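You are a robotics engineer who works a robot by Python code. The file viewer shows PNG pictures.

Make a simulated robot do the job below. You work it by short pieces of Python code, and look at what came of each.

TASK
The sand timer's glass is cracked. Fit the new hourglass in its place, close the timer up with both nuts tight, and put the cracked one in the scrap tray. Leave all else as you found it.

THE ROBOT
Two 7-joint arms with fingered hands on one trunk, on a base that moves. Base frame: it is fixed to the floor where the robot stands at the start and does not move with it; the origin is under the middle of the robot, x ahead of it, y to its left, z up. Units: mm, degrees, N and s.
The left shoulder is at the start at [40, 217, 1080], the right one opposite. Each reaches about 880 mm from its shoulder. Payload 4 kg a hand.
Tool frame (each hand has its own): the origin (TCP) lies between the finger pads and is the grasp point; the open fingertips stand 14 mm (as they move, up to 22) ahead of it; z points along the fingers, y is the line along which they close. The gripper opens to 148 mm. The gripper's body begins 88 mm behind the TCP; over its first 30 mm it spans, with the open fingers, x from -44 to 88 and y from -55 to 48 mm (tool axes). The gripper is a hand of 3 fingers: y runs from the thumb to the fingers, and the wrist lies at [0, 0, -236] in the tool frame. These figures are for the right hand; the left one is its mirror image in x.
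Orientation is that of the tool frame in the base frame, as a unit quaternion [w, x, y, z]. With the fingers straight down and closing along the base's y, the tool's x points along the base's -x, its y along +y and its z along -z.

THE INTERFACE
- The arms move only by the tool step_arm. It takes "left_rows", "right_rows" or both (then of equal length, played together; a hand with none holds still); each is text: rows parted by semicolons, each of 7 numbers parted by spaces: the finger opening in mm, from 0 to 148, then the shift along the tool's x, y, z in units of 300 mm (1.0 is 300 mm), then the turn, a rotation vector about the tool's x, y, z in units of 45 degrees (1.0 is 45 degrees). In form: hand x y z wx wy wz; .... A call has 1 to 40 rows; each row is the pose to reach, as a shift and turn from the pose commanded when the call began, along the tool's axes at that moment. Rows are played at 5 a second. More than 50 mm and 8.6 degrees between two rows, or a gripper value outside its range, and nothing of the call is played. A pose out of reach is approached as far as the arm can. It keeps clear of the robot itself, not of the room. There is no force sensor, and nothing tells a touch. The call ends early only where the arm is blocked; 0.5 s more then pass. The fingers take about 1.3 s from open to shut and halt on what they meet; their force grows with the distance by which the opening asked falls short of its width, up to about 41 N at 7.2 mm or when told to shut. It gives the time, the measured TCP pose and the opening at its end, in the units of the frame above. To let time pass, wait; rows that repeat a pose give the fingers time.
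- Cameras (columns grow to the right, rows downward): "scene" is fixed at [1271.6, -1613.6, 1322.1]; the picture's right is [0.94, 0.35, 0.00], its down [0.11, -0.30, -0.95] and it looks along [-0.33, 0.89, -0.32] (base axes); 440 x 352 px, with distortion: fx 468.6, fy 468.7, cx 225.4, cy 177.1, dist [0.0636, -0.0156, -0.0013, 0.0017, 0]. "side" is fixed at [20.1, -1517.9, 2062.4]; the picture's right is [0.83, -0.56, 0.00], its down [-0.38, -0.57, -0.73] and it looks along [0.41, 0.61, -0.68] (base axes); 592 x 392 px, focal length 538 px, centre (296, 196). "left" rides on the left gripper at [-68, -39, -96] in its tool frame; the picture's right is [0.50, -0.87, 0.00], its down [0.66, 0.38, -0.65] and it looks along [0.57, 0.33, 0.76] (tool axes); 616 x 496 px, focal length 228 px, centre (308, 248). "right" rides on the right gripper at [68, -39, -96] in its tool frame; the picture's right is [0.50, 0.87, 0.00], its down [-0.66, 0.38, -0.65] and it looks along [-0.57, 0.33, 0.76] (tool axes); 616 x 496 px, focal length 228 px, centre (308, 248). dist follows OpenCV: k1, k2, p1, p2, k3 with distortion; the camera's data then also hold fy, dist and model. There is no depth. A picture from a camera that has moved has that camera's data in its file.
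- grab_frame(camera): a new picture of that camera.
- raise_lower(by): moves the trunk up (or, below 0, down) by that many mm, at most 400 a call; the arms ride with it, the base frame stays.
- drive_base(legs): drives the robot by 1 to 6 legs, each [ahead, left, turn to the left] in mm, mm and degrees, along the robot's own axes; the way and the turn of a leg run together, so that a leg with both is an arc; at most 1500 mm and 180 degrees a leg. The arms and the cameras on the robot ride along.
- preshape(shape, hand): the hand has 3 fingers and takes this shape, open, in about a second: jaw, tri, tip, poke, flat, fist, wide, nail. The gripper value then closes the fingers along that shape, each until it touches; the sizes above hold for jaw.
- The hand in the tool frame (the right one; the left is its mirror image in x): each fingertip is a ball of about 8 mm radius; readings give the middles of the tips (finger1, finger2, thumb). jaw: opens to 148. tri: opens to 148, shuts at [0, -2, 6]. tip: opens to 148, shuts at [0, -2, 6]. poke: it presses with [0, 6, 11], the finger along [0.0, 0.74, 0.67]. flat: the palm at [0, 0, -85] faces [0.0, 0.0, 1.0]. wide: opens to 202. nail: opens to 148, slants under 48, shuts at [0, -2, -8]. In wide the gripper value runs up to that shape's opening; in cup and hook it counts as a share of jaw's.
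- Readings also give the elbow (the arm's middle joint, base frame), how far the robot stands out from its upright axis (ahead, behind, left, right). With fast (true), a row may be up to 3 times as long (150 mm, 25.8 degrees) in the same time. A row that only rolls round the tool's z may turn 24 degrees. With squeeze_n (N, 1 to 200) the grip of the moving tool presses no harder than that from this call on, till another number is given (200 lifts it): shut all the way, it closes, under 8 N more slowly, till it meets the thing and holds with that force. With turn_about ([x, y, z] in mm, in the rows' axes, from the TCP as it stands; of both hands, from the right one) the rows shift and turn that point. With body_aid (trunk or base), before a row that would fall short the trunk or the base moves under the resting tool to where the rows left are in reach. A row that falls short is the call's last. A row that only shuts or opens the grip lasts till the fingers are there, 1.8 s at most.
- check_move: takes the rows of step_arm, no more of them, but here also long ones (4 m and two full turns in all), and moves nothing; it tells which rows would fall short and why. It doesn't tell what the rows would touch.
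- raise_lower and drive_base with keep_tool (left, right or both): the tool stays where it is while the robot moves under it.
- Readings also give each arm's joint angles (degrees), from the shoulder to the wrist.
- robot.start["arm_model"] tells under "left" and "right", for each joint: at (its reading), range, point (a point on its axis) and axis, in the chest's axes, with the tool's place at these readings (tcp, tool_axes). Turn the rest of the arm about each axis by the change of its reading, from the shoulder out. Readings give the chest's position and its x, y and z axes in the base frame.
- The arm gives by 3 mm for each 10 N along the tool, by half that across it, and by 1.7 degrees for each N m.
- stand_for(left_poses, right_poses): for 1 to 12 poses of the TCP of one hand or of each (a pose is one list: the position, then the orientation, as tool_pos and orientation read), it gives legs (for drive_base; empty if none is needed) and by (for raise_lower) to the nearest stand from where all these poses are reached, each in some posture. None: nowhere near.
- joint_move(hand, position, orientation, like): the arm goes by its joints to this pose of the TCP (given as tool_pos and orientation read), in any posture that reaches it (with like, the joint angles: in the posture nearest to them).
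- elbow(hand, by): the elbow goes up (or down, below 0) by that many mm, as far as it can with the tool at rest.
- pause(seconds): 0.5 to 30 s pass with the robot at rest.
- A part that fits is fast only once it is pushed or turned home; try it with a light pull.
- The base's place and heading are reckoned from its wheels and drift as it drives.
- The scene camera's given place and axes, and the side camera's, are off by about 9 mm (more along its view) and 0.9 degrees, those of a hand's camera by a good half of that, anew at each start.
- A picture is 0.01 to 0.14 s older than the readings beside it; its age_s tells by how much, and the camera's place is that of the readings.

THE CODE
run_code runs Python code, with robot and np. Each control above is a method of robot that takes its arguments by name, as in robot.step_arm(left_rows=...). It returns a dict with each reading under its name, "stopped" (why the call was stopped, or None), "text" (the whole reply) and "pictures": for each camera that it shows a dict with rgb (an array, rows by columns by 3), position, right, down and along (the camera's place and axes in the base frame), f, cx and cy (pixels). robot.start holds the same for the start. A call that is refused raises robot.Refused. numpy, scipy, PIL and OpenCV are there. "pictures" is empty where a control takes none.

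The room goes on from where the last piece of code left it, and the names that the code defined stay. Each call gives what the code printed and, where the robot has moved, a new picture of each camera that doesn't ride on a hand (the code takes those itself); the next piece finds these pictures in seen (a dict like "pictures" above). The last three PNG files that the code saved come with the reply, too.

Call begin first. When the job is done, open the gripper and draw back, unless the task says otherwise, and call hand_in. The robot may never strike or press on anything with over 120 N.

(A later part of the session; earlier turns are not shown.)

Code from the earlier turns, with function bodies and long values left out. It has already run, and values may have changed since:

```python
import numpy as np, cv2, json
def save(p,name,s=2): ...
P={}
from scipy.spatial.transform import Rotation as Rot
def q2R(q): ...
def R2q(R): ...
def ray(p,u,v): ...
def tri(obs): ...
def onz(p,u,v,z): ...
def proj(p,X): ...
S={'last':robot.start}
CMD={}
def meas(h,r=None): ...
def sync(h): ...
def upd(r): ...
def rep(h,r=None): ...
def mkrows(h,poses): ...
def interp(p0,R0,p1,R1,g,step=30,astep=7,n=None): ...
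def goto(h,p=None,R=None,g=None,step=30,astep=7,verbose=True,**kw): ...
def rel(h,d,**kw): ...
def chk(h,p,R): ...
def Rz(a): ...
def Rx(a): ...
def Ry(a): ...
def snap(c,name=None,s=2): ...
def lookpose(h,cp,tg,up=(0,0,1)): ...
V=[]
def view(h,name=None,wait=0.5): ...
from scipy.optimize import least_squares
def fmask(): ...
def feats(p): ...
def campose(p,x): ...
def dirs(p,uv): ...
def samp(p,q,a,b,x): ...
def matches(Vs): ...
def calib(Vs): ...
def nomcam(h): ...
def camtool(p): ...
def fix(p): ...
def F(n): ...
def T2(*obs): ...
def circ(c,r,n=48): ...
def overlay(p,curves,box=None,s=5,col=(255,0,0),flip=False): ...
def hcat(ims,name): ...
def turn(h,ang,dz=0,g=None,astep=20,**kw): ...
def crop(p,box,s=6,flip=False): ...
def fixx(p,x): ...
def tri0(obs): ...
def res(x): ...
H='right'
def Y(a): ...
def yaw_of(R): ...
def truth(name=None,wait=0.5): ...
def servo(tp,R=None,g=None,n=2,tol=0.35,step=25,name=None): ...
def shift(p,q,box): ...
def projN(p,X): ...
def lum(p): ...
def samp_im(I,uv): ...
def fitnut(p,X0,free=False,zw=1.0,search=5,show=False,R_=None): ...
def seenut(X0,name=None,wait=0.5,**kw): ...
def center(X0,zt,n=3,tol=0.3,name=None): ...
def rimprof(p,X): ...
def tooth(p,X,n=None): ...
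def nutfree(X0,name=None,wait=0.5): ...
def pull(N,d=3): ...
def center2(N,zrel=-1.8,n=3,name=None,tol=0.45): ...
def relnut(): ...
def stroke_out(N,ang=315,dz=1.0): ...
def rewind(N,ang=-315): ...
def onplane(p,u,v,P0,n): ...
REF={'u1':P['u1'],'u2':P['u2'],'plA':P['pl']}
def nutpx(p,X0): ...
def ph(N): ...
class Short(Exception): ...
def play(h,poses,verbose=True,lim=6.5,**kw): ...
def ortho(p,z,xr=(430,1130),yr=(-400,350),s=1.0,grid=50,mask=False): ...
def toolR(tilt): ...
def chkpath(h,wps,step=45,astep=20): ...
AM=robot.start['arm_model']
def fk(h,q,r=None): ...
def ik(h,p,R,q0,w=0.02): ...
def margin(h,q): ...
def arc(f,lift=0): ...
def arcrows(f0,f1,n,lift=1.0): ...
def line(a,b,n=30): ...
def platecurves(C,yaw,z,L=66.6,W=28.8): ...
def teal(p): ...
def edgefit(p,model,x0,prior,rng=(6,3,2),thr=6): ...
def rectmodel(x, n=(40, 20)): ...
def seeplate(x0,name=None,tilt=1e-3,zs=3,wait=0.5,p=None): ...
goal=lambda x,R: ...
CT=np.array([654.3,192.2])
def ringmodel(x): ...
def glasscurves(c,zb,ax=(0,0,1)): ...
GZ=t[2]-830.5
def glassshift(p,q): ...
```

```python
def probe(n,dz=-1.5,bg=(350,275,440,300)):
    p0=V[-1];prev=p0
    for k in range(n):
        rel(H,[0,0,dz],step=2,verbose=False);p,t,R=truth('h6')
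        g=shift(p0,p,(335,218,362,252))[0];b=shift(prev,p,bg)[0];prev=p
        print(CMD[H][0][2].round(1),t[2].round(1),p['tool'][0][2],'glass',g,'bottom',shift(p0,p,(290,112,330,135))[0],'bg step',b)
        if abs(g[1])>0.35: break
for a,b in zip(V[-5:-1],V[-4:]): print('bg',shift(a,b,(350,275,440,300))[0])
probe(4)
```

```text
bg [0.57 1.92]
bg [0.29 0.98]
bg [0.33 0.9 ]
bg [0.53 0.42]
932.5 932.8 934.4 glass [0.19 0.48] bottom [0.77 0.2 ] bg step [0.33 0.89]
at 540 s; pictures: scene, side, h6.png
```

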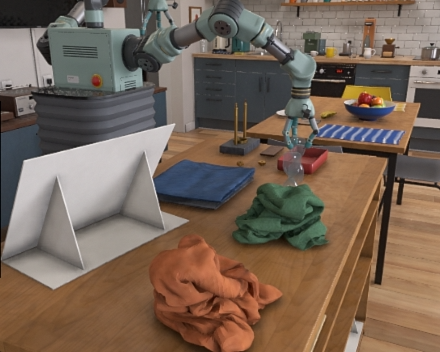

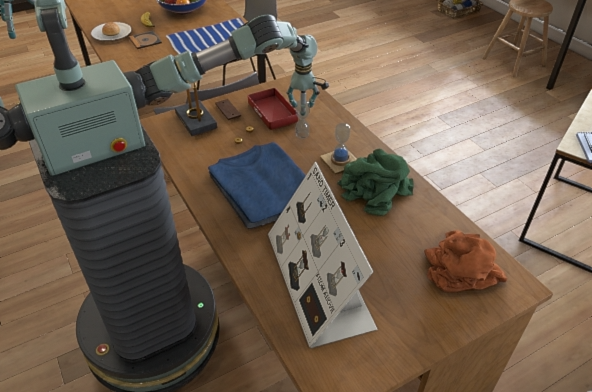

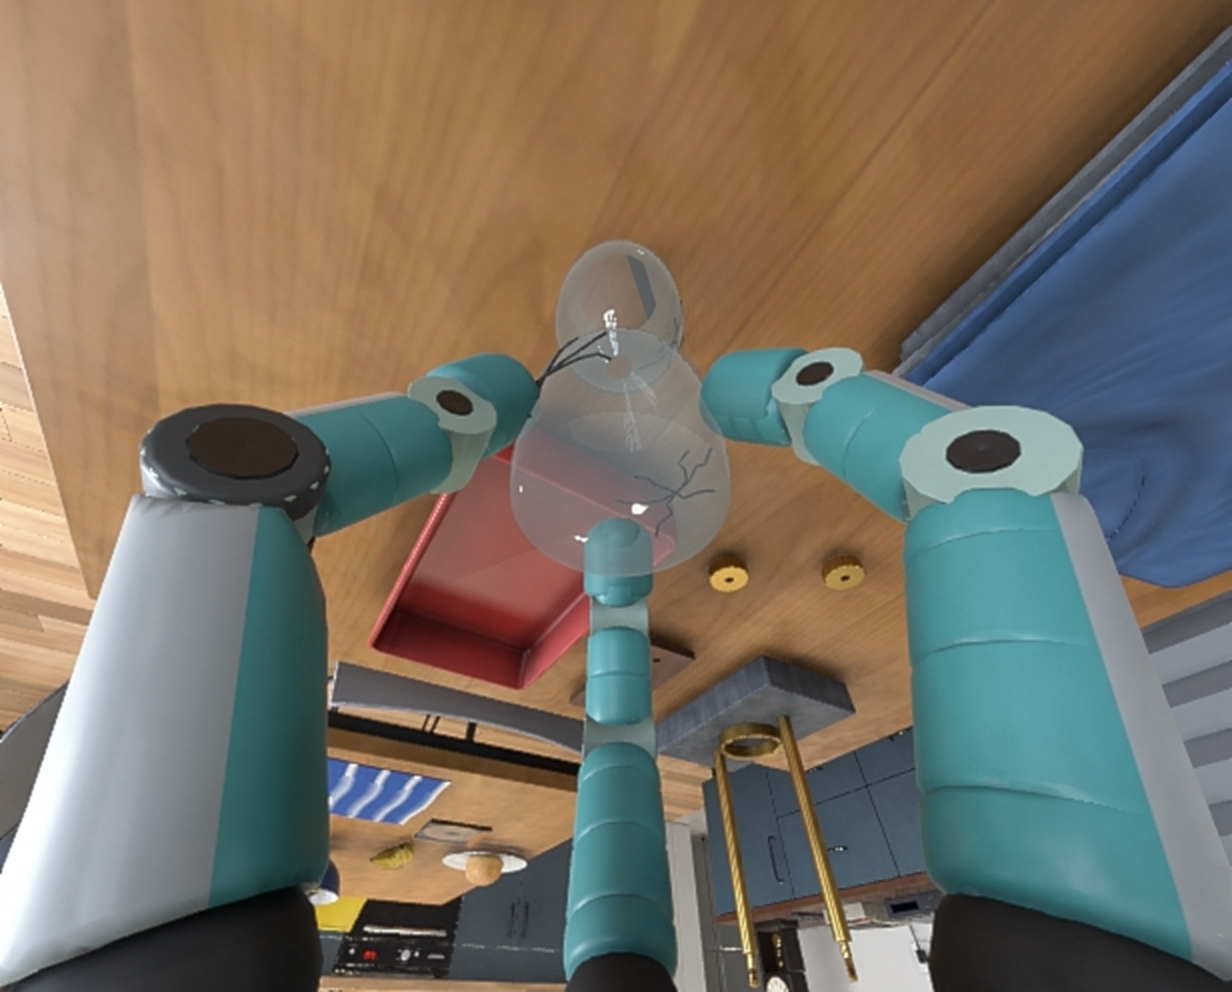

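```python
rel(H,[0,0,-0.5],verbose=False)
pp,RR=CMD[H]
play(H,[(g,pp,RR) for g in [46,50,54,58,64,72,80,80]])
p,t,R=truth('h6',wait=1.0);TCR=CMD[H][0].copy();print(t)
rel(H,[0,0,45],step=6,verbose=False);p,t,R=truth('h7')
CRK=np.array([960.3,-113.7])
overlay(fix(p),glasscurves(CRK,796.3),s=5,col=(0,255,0)).save('ov.png')
```

```text
right t 543.3 pos [ 962.  -114.   932.5] q [-0.001, -0.69, 0.724, 0.001] grip 79.5  err [2.  1.  0.5] rot 0.3 J [38.8, 119.8, -90.7, 79.2, -67.2, 62.1, 18.8] stopped: None
[ 959.96202712 -114.30405591  932.17624716]
at 547 s; pictures: scene, side, h6.png, h7.png, ov.png
```

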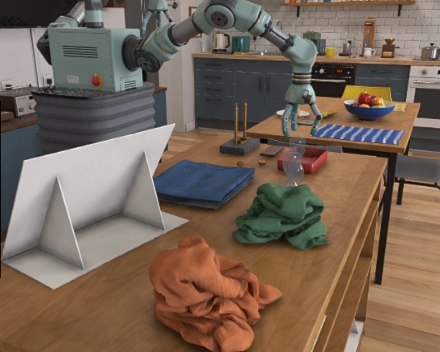

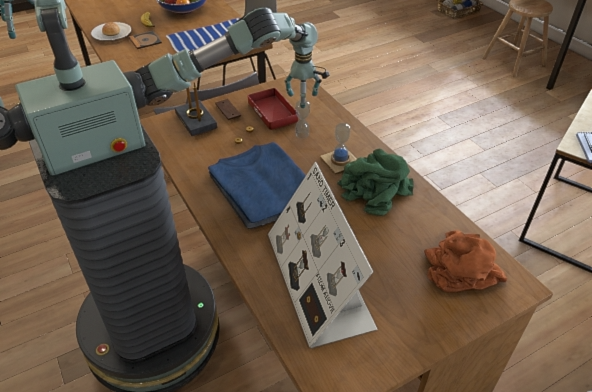

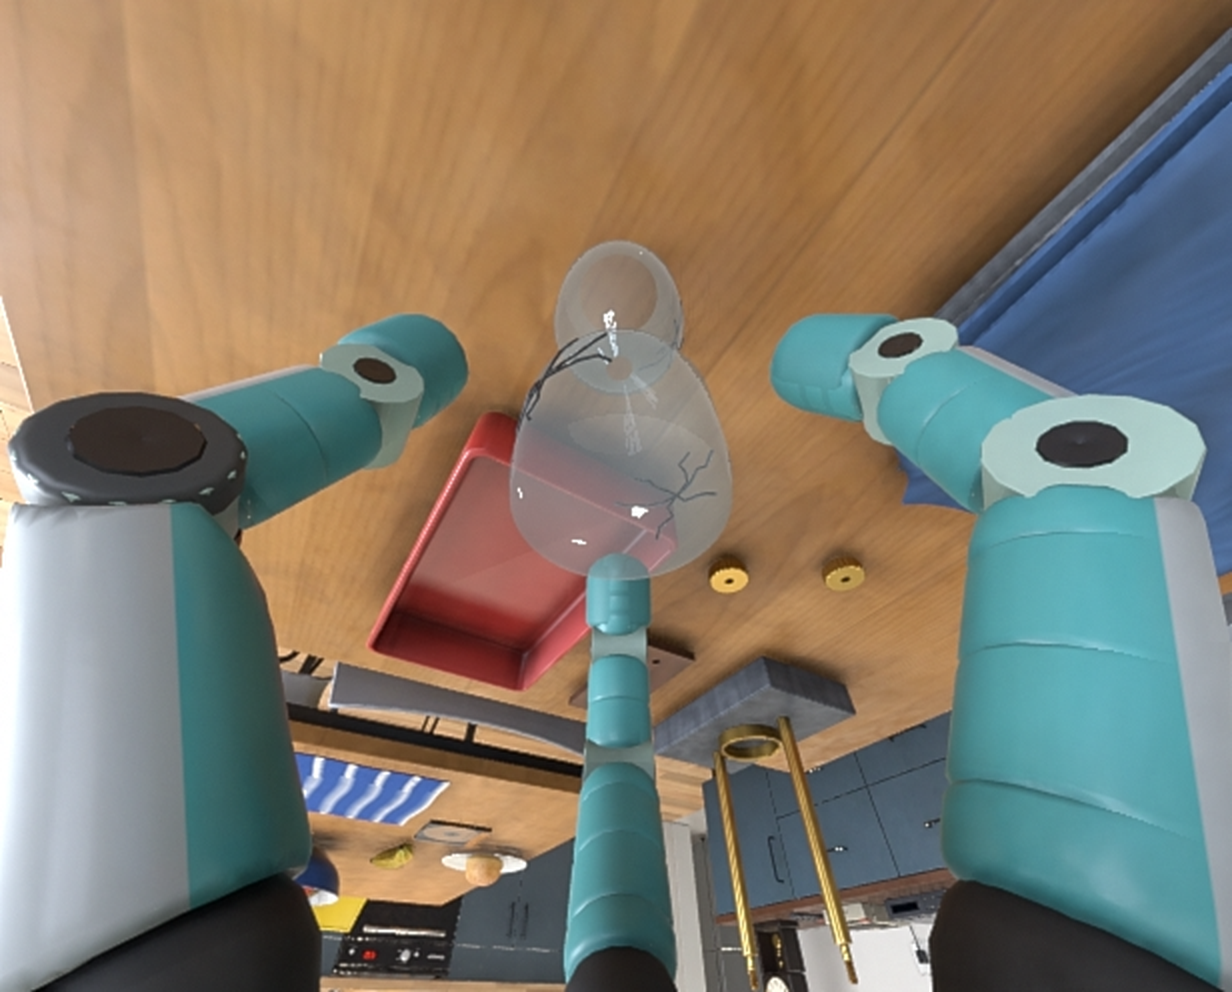

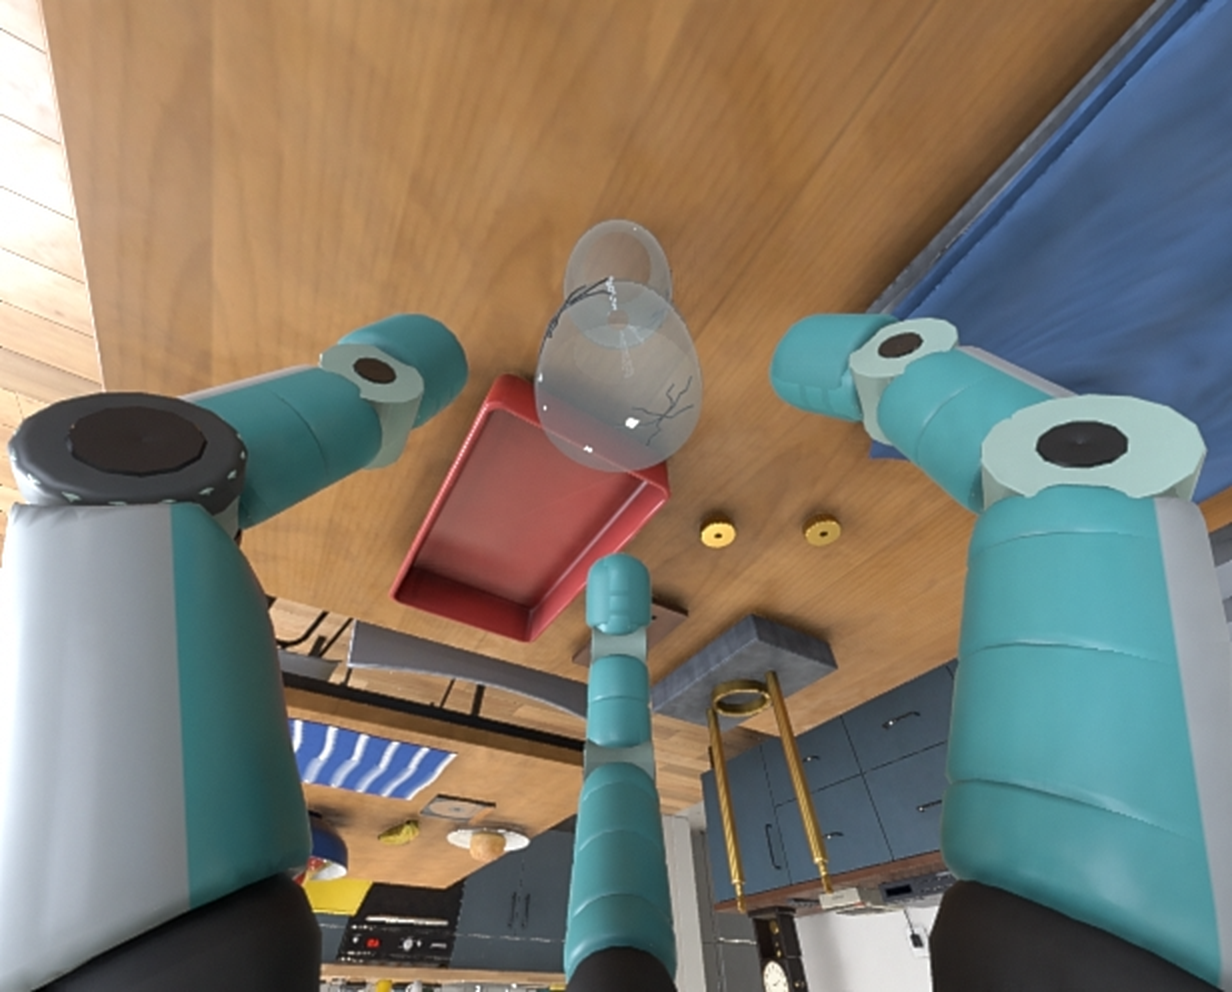

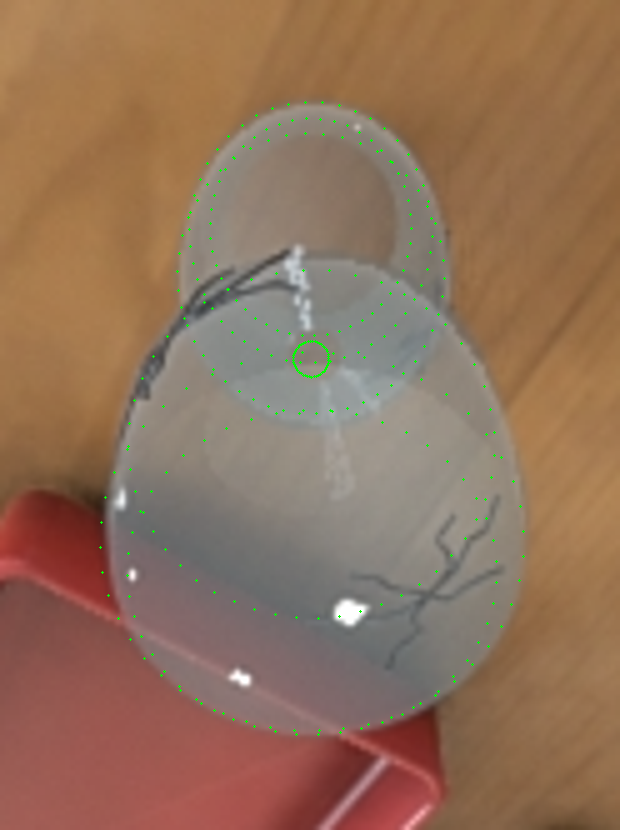

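```python
rel(H,[0,0,35],verbose=False)
chkpath(H,[([990,-321,1015],Y(87)),([990,-321,940],Y(87))])
goto(H,[990,-321,1015],step=25);print(S['last'][H+'_elbow'])
p,t,R=truth('k1');print(t)
NG=np.array([992.5,-321.4])
overlay(fix(p),glasscurves(NG,805),s=5,col=(0,255,0)).save('ov.png')
```

```text
7 every row is in reach
right fingertips at the last pose, as now bent (base frame): [[966.0, -359.0, 934.0], [970.0, -278.0, 934.0], [1040.0, -322.0, 934.0]]
right t 550.3 pos [ 991.  -319.6 1014.4] q [0.0, -0.691, 0.723, 0.002] grip 79.6  err [ 1.   1.4 -0.6] rot 0.5 J [52.0, 128.6, -107.9, 51.9, -63.7, 85.1, -24.2] stopped: None
[719.4, -293.7, 1319.1]
[ 990.83965185 -320.0137688  1014.24996207]
at 551 s; pictures: scene, side, k1.png, ov.png
```

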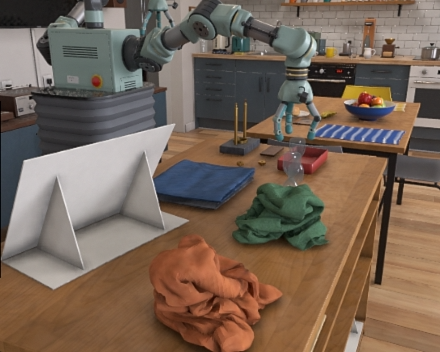

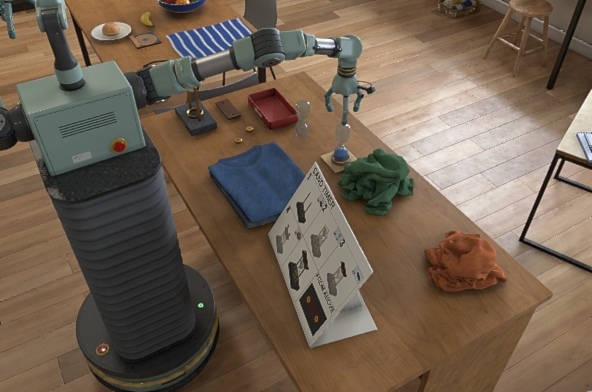

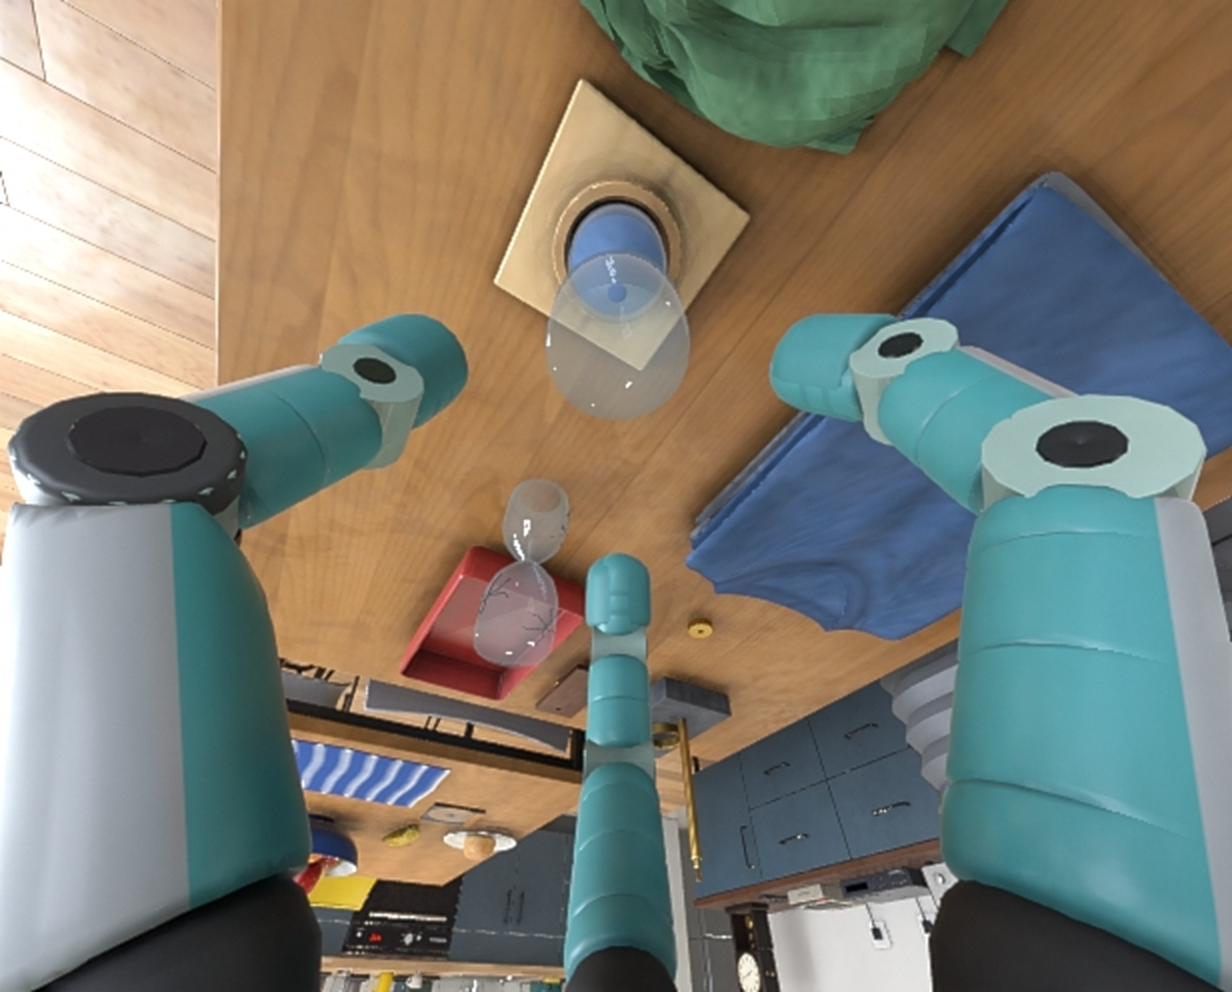

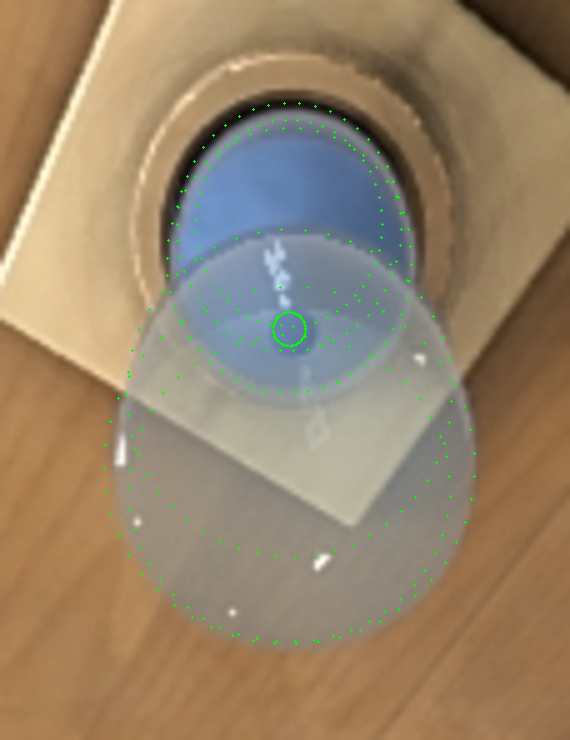

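```python
NG=np.array([991.1,-320.8])
p=servo([*NG,975],n=1,tol=0.7,step=10)
rel(H,[0,0,-33],step=6,verbose=False);p,t,R=truth('k2');print(t.round(1),p['tool'][0])
a=overlay(fix(p),glasscurves(t,t[2]-137),s=4,col=(0,255,0));a.save('ov.png')
```

```text
servo err [0.24 1.33 1.75] [-0.05  0.    0.22] J [56.6, 127.1, -112.2, 53.0, -63.7, 80.1, -21.3] it 1
[ 991.7 -321.2  942.7] [ 991.4 -318.9  943.2]
at 556 s; pictures: scene, side, k2.png, ov.png
```

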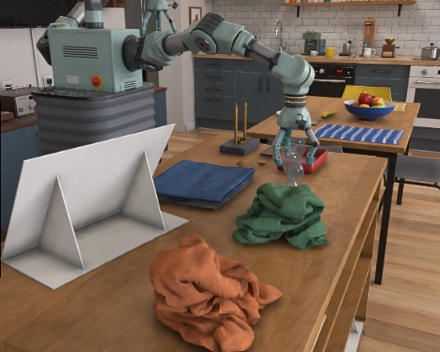

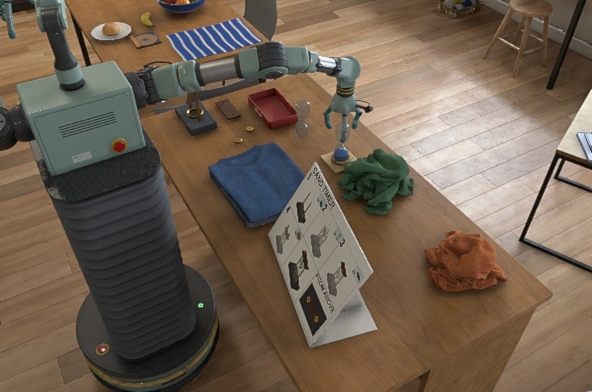

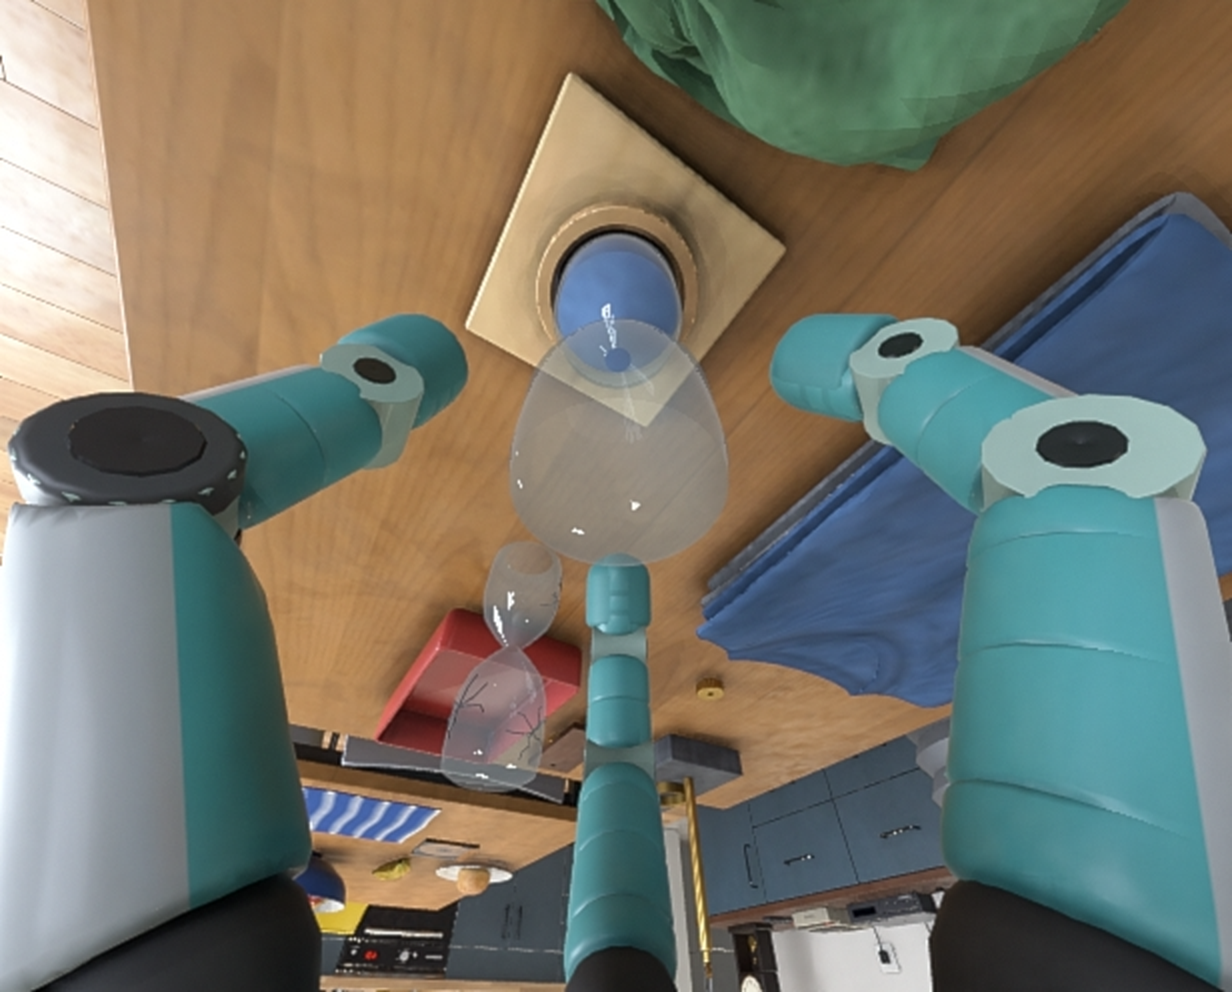

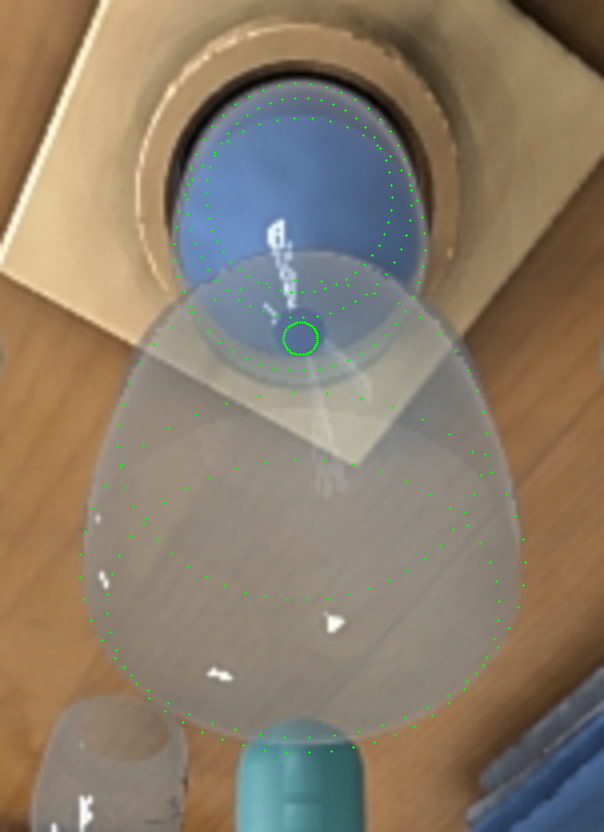

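```python
rel(H,[0.8,-1.6,-1.0],verbose=False)
goto(H,g=60,squeeze_n=9,verbose=False)
goto(H,g=0,squeeze_n=7,verbose=False);upd(robot.pause(seconds=1.0));goto(H,g=0,squeeze_n=11,verbose=False)
p,t,R=truth('k2');print(t.round(1),S['last'][H+'_grip_width'],S['last'][H+'_fingertips'])
rel(H,[0,0,25],step=3,verbose=False);p,t,R=truth('k3');print(t.round(1),S['last'][H+'_grip_width'],S['last'][H+'_fingertips'])
hcat([overlay(F(n),glasscurves(camtool(P[n])[0],camtool(P[n])[0][2]-GZ),s=3,col=(0,255,0)) for n in ['h4','k2','k3']],'ov.png')
```

```text
[ 992.2 -322.1  941.6] 46.3 [[25.9, 15.1, 5.1], [-27.0, 15.2, 6.7], [-0.4, -31.1, 5.5]]
[ 992.9 -322.4  966.9] 46.2 [[25.9, 15.1, 5.1], [-27.3, 15.2, 6.4], [-0.4, -31.1, 5.5]]
at 564 s; pictures: scene, side, k2.png, k3.png, ov.png
```

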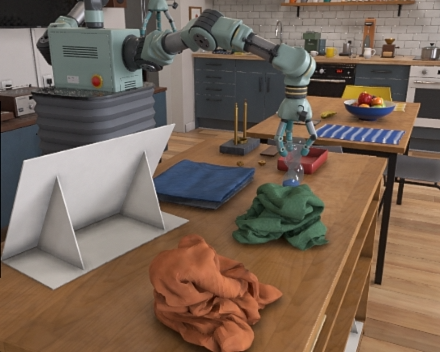

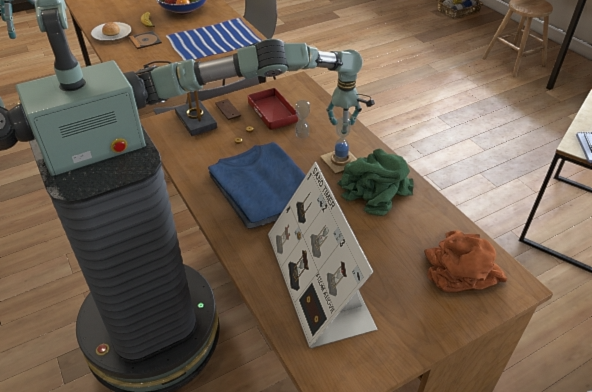

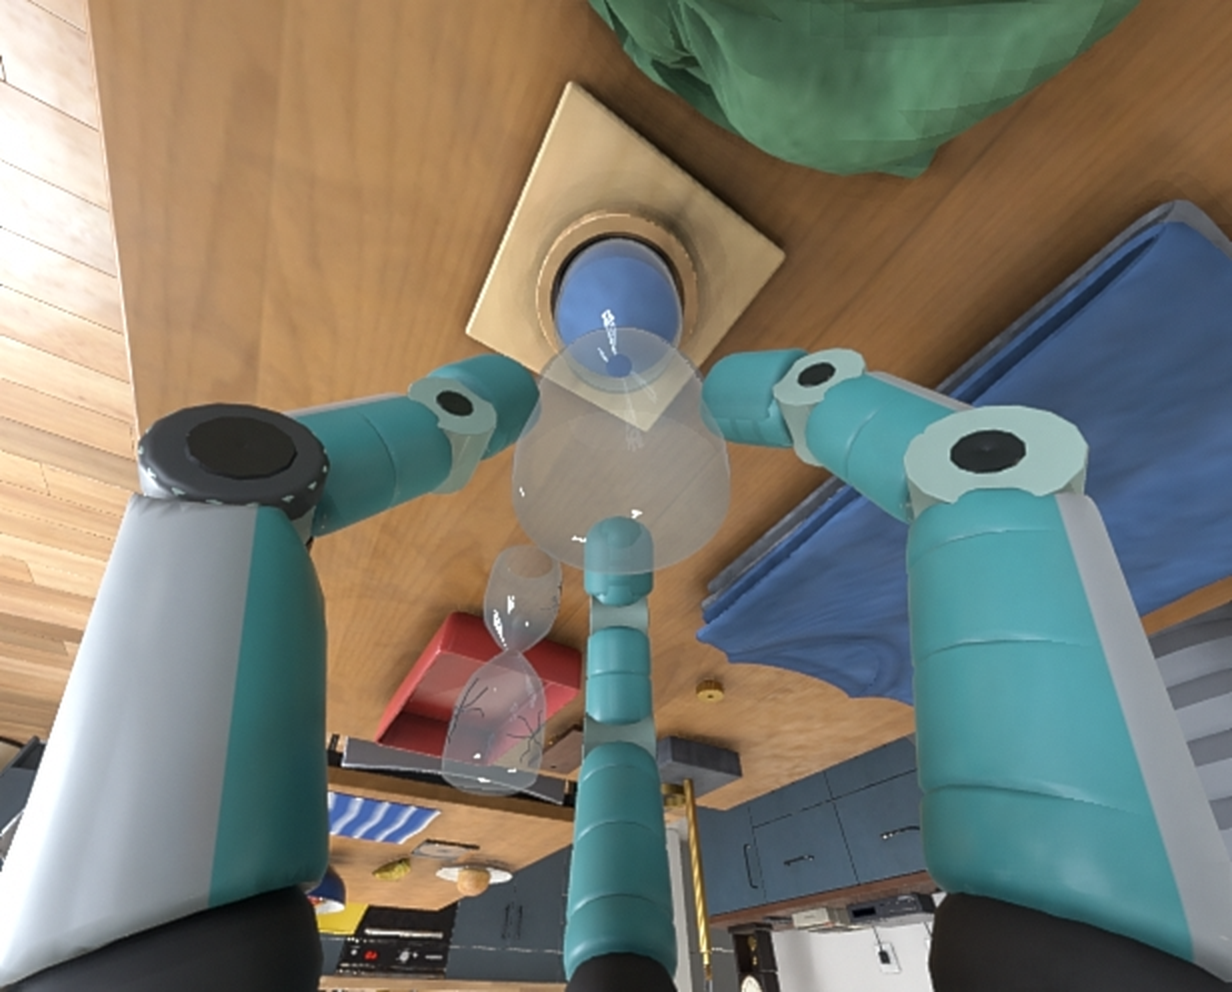

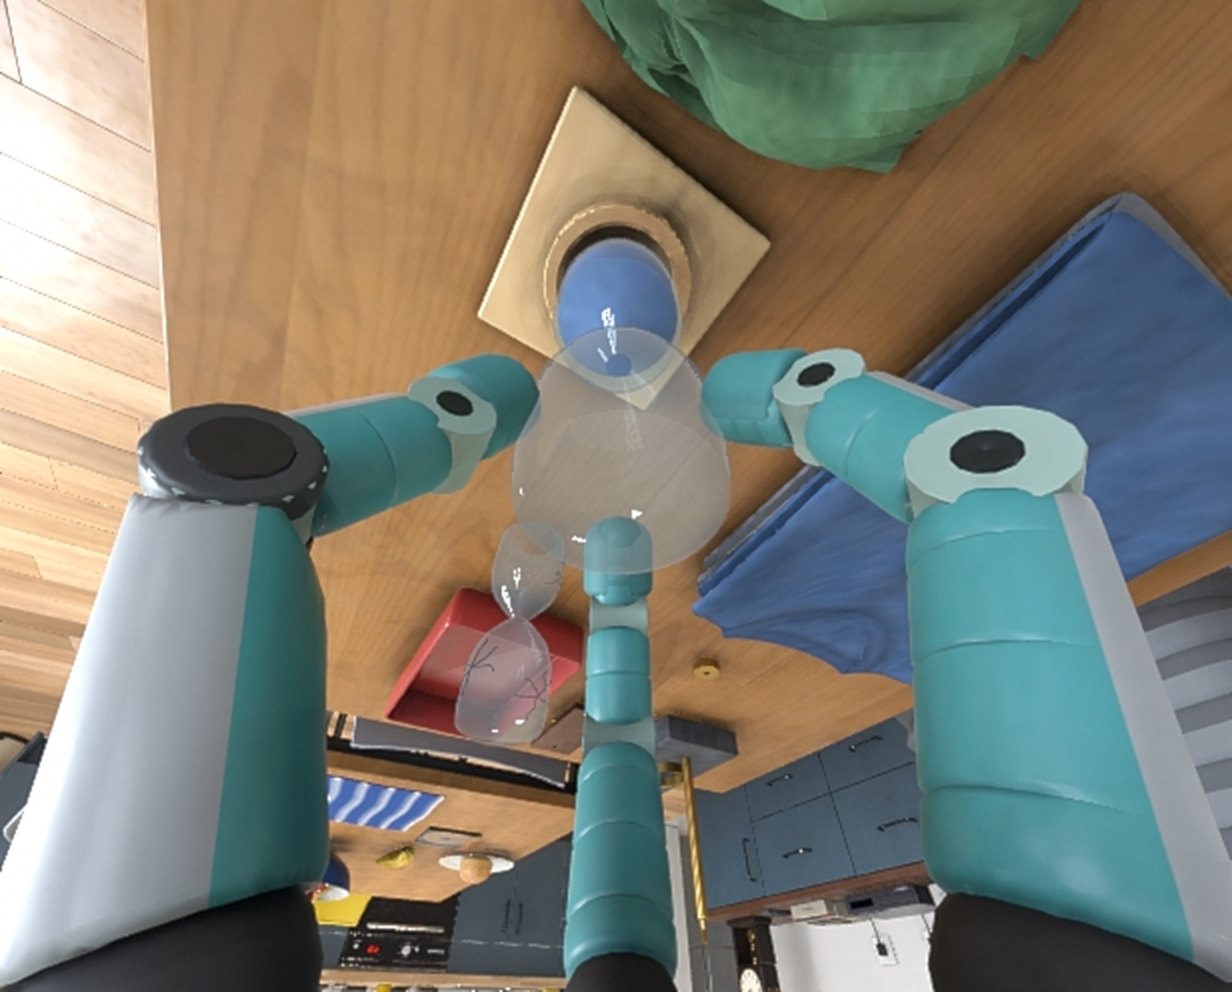

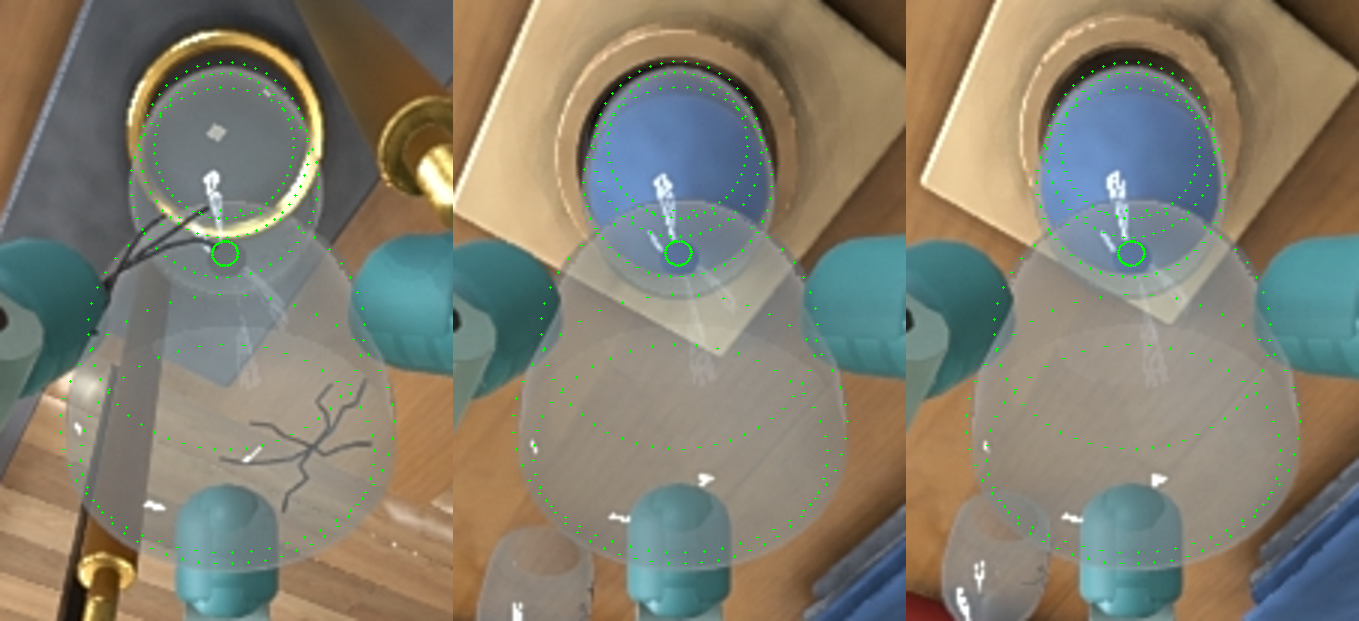

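```python
rel(H,[0,0,80],step=12,verbose=False)
goto(H,[800,-240,1047],step=22,verbose=False)
goto(H,[770,186,1047],step=24)
p=servo([770,186,1047],Y(87),n=1,tol=1.0)
goto(H,[654.3,192.4,1047],step=12)
p,t,R=truth('k4');print(t)
def seering(p):
    x,md,k=edgefit(p,ringmodel,[*CT,841,27.9,31.4],[9,9,1e-3,0.05,0.05],rng=(3,1.5,1.5));t,R=camtool(p);return (x[:3]-t).round(2),x.round(1),md,k
def basemodel(x):
    return rectmodel(x)
def seeposts(p,x0=None):
    t,R=camtool(p)
    def m(x):
        u=Rz(x[3])@[1,0,0];tt=np.linspace(0,2*np.pi,40,endpoint=False);U=np.c_[np.cos(tt),np.sin(tt),0*tt];T=np.c_[-np.sin(tt),np.cos(tt),0*tt]
        return np.r_[x[:3]+48.8*u+5.7*U,x[:3]-48.8*u+5.7*U],np.r_[T,T]
    x,md,k=edgefit(p,m,x0 or [*CT,983,87],[9,9,0.7,3],rng=(3,2,1.5));return (x[:3]-t).round(2),x.round(1),md,k
for n in ['h1','h2','h3','h4','k4']: print(n,seering(P[n]),seeposts(P[n]))
```

```text
right t 571.3 pos [ 791.8 -103.1 1049.3] q [0.001, -0.691, 0.723, 0.003] grip 46.5  err [  21.8 -289.1    2.3] rot 0.5 J [-66.2, 146.3, -104.3, 121.4, 43.6, 96.8, -95.6] stopped: None
['right hand out of reach, approached as far as the arm can: row 6 (row 6: joint 1, 2 at its end (1 is at the shoulder); short by 5.0 mm and 0.0 degrees)']
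Traceback (most recent call last):
  File "code89", line 4, in <module>
    goto(H,[770,186,1047],step=24)
    ~~~~^^^^^^^^^^^^^^^^^^^^^^^^^^
  File "code3", line 45, in goto
    return play(h,interp(p0,R0,p,R,g,step,astep),verbose,**kw)
  File "code50", line 12, in play
    raise Short('fell short')
Short: fell short
at 571 s; pictures: scene, side
```

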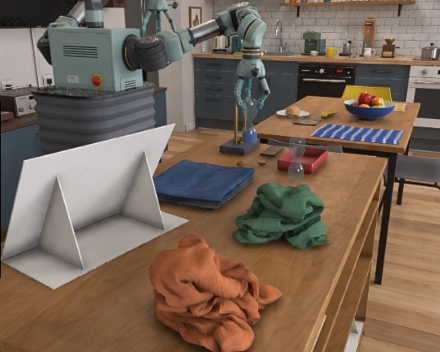

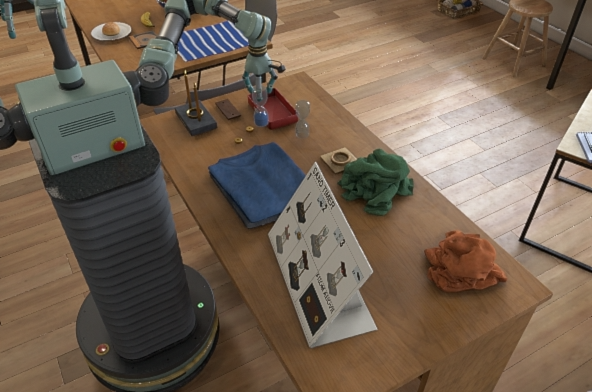

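```python
sync(H);print(S['last']['text'])
p,t,R=truth('k4')
q=np.array(S['last'][H+'_joint angles'])
import copy
def swing(q,pos,R,dz=0,ph=None):
    r=copy.deepcopy({k:S['last'][k] for k in ['chest axes','chest position']});r['chest position'][2]+=dz
    lo,hi=np.array(AM[H]['range']).T;out=[]
    for j3 in np.arange(q[2],30,12):
        def f(x):
            a,B,_=fk(H,x,r);return np.r_[a-pos,Rot.from_matrix(R.T@B).as_rotvec(degrees=True)*3,x[2]-j3]
        q=least_squares(f,q).x;out.append((q.round(0),fk(H,q,r)[2][3].round(0)))
    return out
for dz in [0,100]:
    print('dz',dz)
    for o in swing(q,CMD[H][0],CMD[H][1],dz): print(*o)
chkpath(H,[([850,-20,1049],Y(87)),([800,186,1047],Y(87)),([654,192,1047],Y(87))],step=20)
```

```text
t: 571.3
left_tool_pos: [181.7, 396.2, 1254.7]
left_orientation: [-0.001, -0.691, 0.722, 0.0]
left_grip_width: 147.9
left_shape: jaw
left_fingertips: [[-71.4, 40.6, 6.2], [70.7, 40.9, 6.4], [0.2, -82.3, 5.7]]
left_joint angles: [126.4, 7.6, -103.0, 57.1, -102.5, 129.8, -87.6]
left_elbow: [-15.0, 207.0, 1414.4]
right_tool_pos: [791.8, -103.1, 1049.3]
right_orientation: [0.001, -0.691, 0.723, 0.003]
right_grip_width: 46.5
right_shape: tri
right_fingertips: [[25.9, 15.1, 5.1], [-27.3, 15.2, 6.4], [-0.4, -31.1, 5.5]]
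right_joint angles: [-66.2, 146.3, -104.3, 121.4, 43.6, 96.8, -95.6]
right_elbow: [662.1, 138.4, 1323.3]
right hand out of reach, approached as far as the arm can: row 6 (row 6: joint 1, 2 at its end (1 is at the shoulder); short by 5.0 mm and 0.0 degrees)
right joints allow a turn about the tool's z of: [260.0, -70.0]
trunk travel left (down, up): [-371.0, 135.0]
robot x, y, heading: [204.5, -141.7, 87.4]
stands out: [631.0, 276.0, 309.0, 654.0]
chest position: [208.5, -137.7, 1200.9]
chest axes: [[0.0459, 0.9989, -0.0035], [-0.9989, 0.0459, 0.002], [0.0022, 0.0034, 1.0]]
dz 0
[ -69.  146. -104.  121.   43.  100.  -97.] [ 665.  143. 1311.]
[-23. 152. -92. 121.  28.  46. -47.] [ 628.   -2. 1486.]
[ 18. 150. -80. 121. -50.  45.  29.] [ 631. -208. 1488.]
[  74.  137.  -72.  121. -112.  110.   40.] [ 682. -360. 1277.]
[  74.  137.  -71.  121. -111.  110.   40.] [ 682. -359. 1280.]
[  73.  137.  -71.  121. -111.  110.   40.] [ 682. -357. 1284.]
[  72.  137.  -70.  121. -111.  109.   41.] [ 683. -356. 1288.]
[  71.  137.  -70.  121. -111.  109.   41.] [ 683. -354. 1292.]
[  70.  137.  -69.  121. -110.  109.   42.] [ 683. -352. 1296.]
[  69.  137.  -68.  121. -110.  109.   42.] [ 684. -350. 1300.]
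[  68.  137.  -68.  121. -109.  109.   43.] [ 684. -347. 1305.]
[  67.  137.  -67.  122. -109.  108.   43.] [ 685. -345. 1309.]
dz 100
[-122.  144.  -91.  123.   12.  180. -155.] [ 673.  114. 1153.]
[-122.  144.  -90.  123.   13.  180. -156.] [ 674.  113. 1153.]
[ -34.  139.  -84.  123. -103.  323. -229.] [ 692.   22. 1514.]
[ -30.  139.  -83.  123. -110.  328. -225.] [ 692.    9. 1522.]
[ -27.  139.  -82.  123. -117.  333. -220.] [ 691.   -3. 1528.]
[ -24.  139.  -80.  123. -125.  337. -214.] [ 691.  -12. 1532.]
[ -22.  139.  -79.  123. -135.  340. -205.] [ 691.  -20. 1535.]
[ -21.  139.  -78.  123. -146.  342. -195.] [ 691.  -26. 1537.]
[ -20.  139.  -76.  123. -157.  344. -184.] [ 692.  -31. 1539.]
[ -19.  138.  -75.  123. -170.  344. -171.] [ 692.  -34. 1539.]
[ -18.  138.  -74.  123. -182.  344. -158.] [ 693.  -37. 1540.]
[ -17.  138.  -72.  123. -193.  344. -146.] [ 693.  -39. 1539.]
25 right hand would fall short: row 1, 2, 3, 4, 5, 6, 7, 8, 9, 10, 11, 12, 13, 14, 15, 16, 17, 18, 19, 20, 21, 22, 23, 24, 25 (row 1: joint 1, 2 at its end (1 is at the shoulder); short by 10.0 mm and 0.0 degrees; another posture of the arm reaches the last pose; with body_aid the robot looks for a place from which the rows are in reach)
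right fingertips at the last pose, as now bent (base frame): [[638.0, 168.0, 1041.0], [641.0, 220.0, 1040.0], [685.0, 191.0, 1040.0]]
at 572 s; pictures: scene, side, k4.png
```

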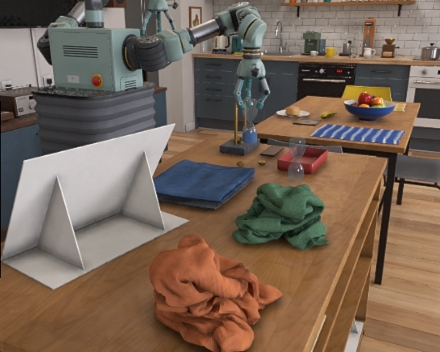

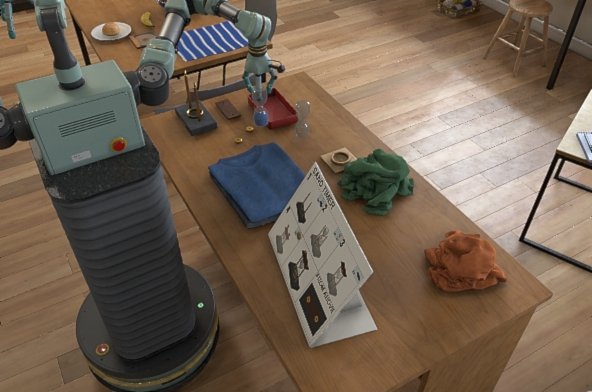

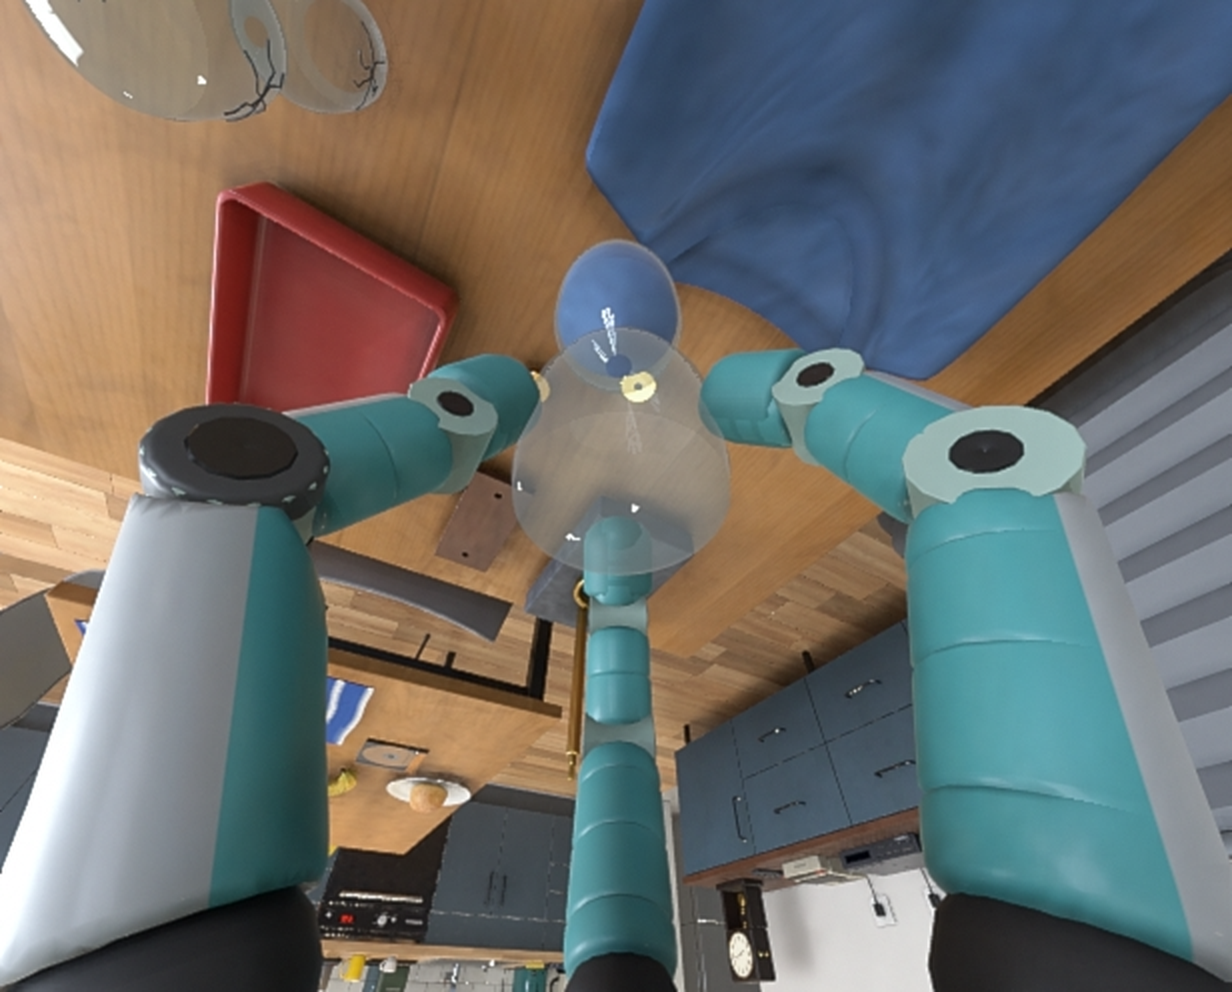

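```python
r=upd(robot.raise_lower(by=100));sync(H);sync('left');rep(H)
chkpath(H,[([830,-200,1149],Y(87)),([850,-220,1100],Y(87))],step=20)
r=upd(robot.elbow(hand=H,by=150));rep(H);print(r[H+'_elbow'])
```

```text
right t 573.8 pos [ 791.  -100.6 1148. ] q [0.0, -0.69, 0.724, 0.003] grip 46.7  err [0. 0. 0.] rot 0.0 J [-65.7, 146.5, -104.7, 121.2, 43.1, 96.8, -95.1] stopped: None
9 every row is in reach
right fingertips at the last pose, as now bent (base frame): [[834.0, -249.0, 1097.0], [837.0, -195.0, 1097.0], [880.0, -224.0, 1096.0]]
right t 574.2 pos [ 790.7 -101.  1148.5] q [0.0, -0.69, 0.724, 0.002] grip 46.7  err [-0.3 -0.4  0.5] rot 0.1 J [-65.6, 146.5, -104.8, 121.2, 43.0, 96.8, -95.2] stopped: None
[659.5, 137.8, 1424.7]
at 574 s; pictures: scene, side
```

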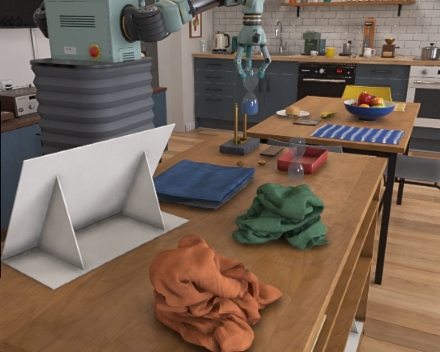

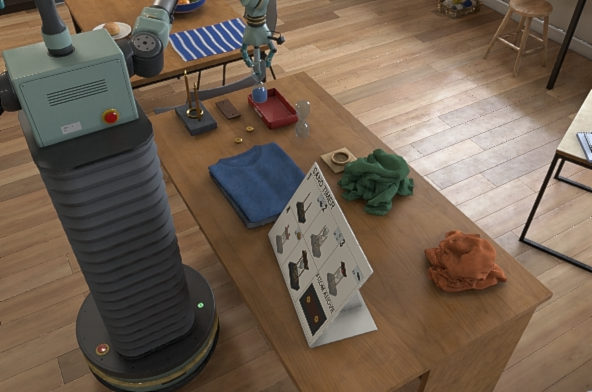

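```python
goto(H,[830,-200,1149],Y(87),step=18);goto(H,[850,-220,1100],step=15);print(S['last'][H+'_elbow'])
r=upd(robot.elbow(hand=H,by=200));rep(H);print(r[H+'_elbow'])
chkpath(H,[([850,-20,1110],Y(87)),([780,186,1060],Y(87)),([654,192,1047],Y(87)),([654,192,967],Y(87))],step=22)
```

```text
right t 576.7 pos [ 829.4 -202.7 1150.4] q [-0.001, -0.687, 0.727, -0.001] grip 46.7  err [-0.6 -2.7  1.4] rot 0.3 J [-47.2, 133.5, -112.8, 110.0, 41.8, 84.8, -92.4] stopped: None
right t 578.0 pos [ 850.1 -223.8 1100.6] q [-0.001, -0.687, 0.727, -0.001] grip 46.7  err [ 0.1 -3.8  0.6] rot 0.3 J [-45.7, 126.8, -107.9, 105.9, 47.8, 77.4, -90.1] stopped: None
[738.8, 8.0, 1445.6]
right t 579.9 pos [ 850.2 -224.1 1100.8] q [-0.001, -0.687, 0.727, -0.001] grip 46.6  err [ 0.2 -4.1  0.8] rot 0.3 J [-0.4, 137.3, -108.2, 105.9, 12.0, 40.7, -42.2] stopped: None
[690.8, -130.3, 1548.9]
31 every row is in reach
right fingertips at the last pose, as now bent (base frame): [[639.0, 163.0, 962.0], [641.0, 216.0, 963.0], [685.0, 188.0, 962.0]]
at 580 s; pictures: scene, side
```

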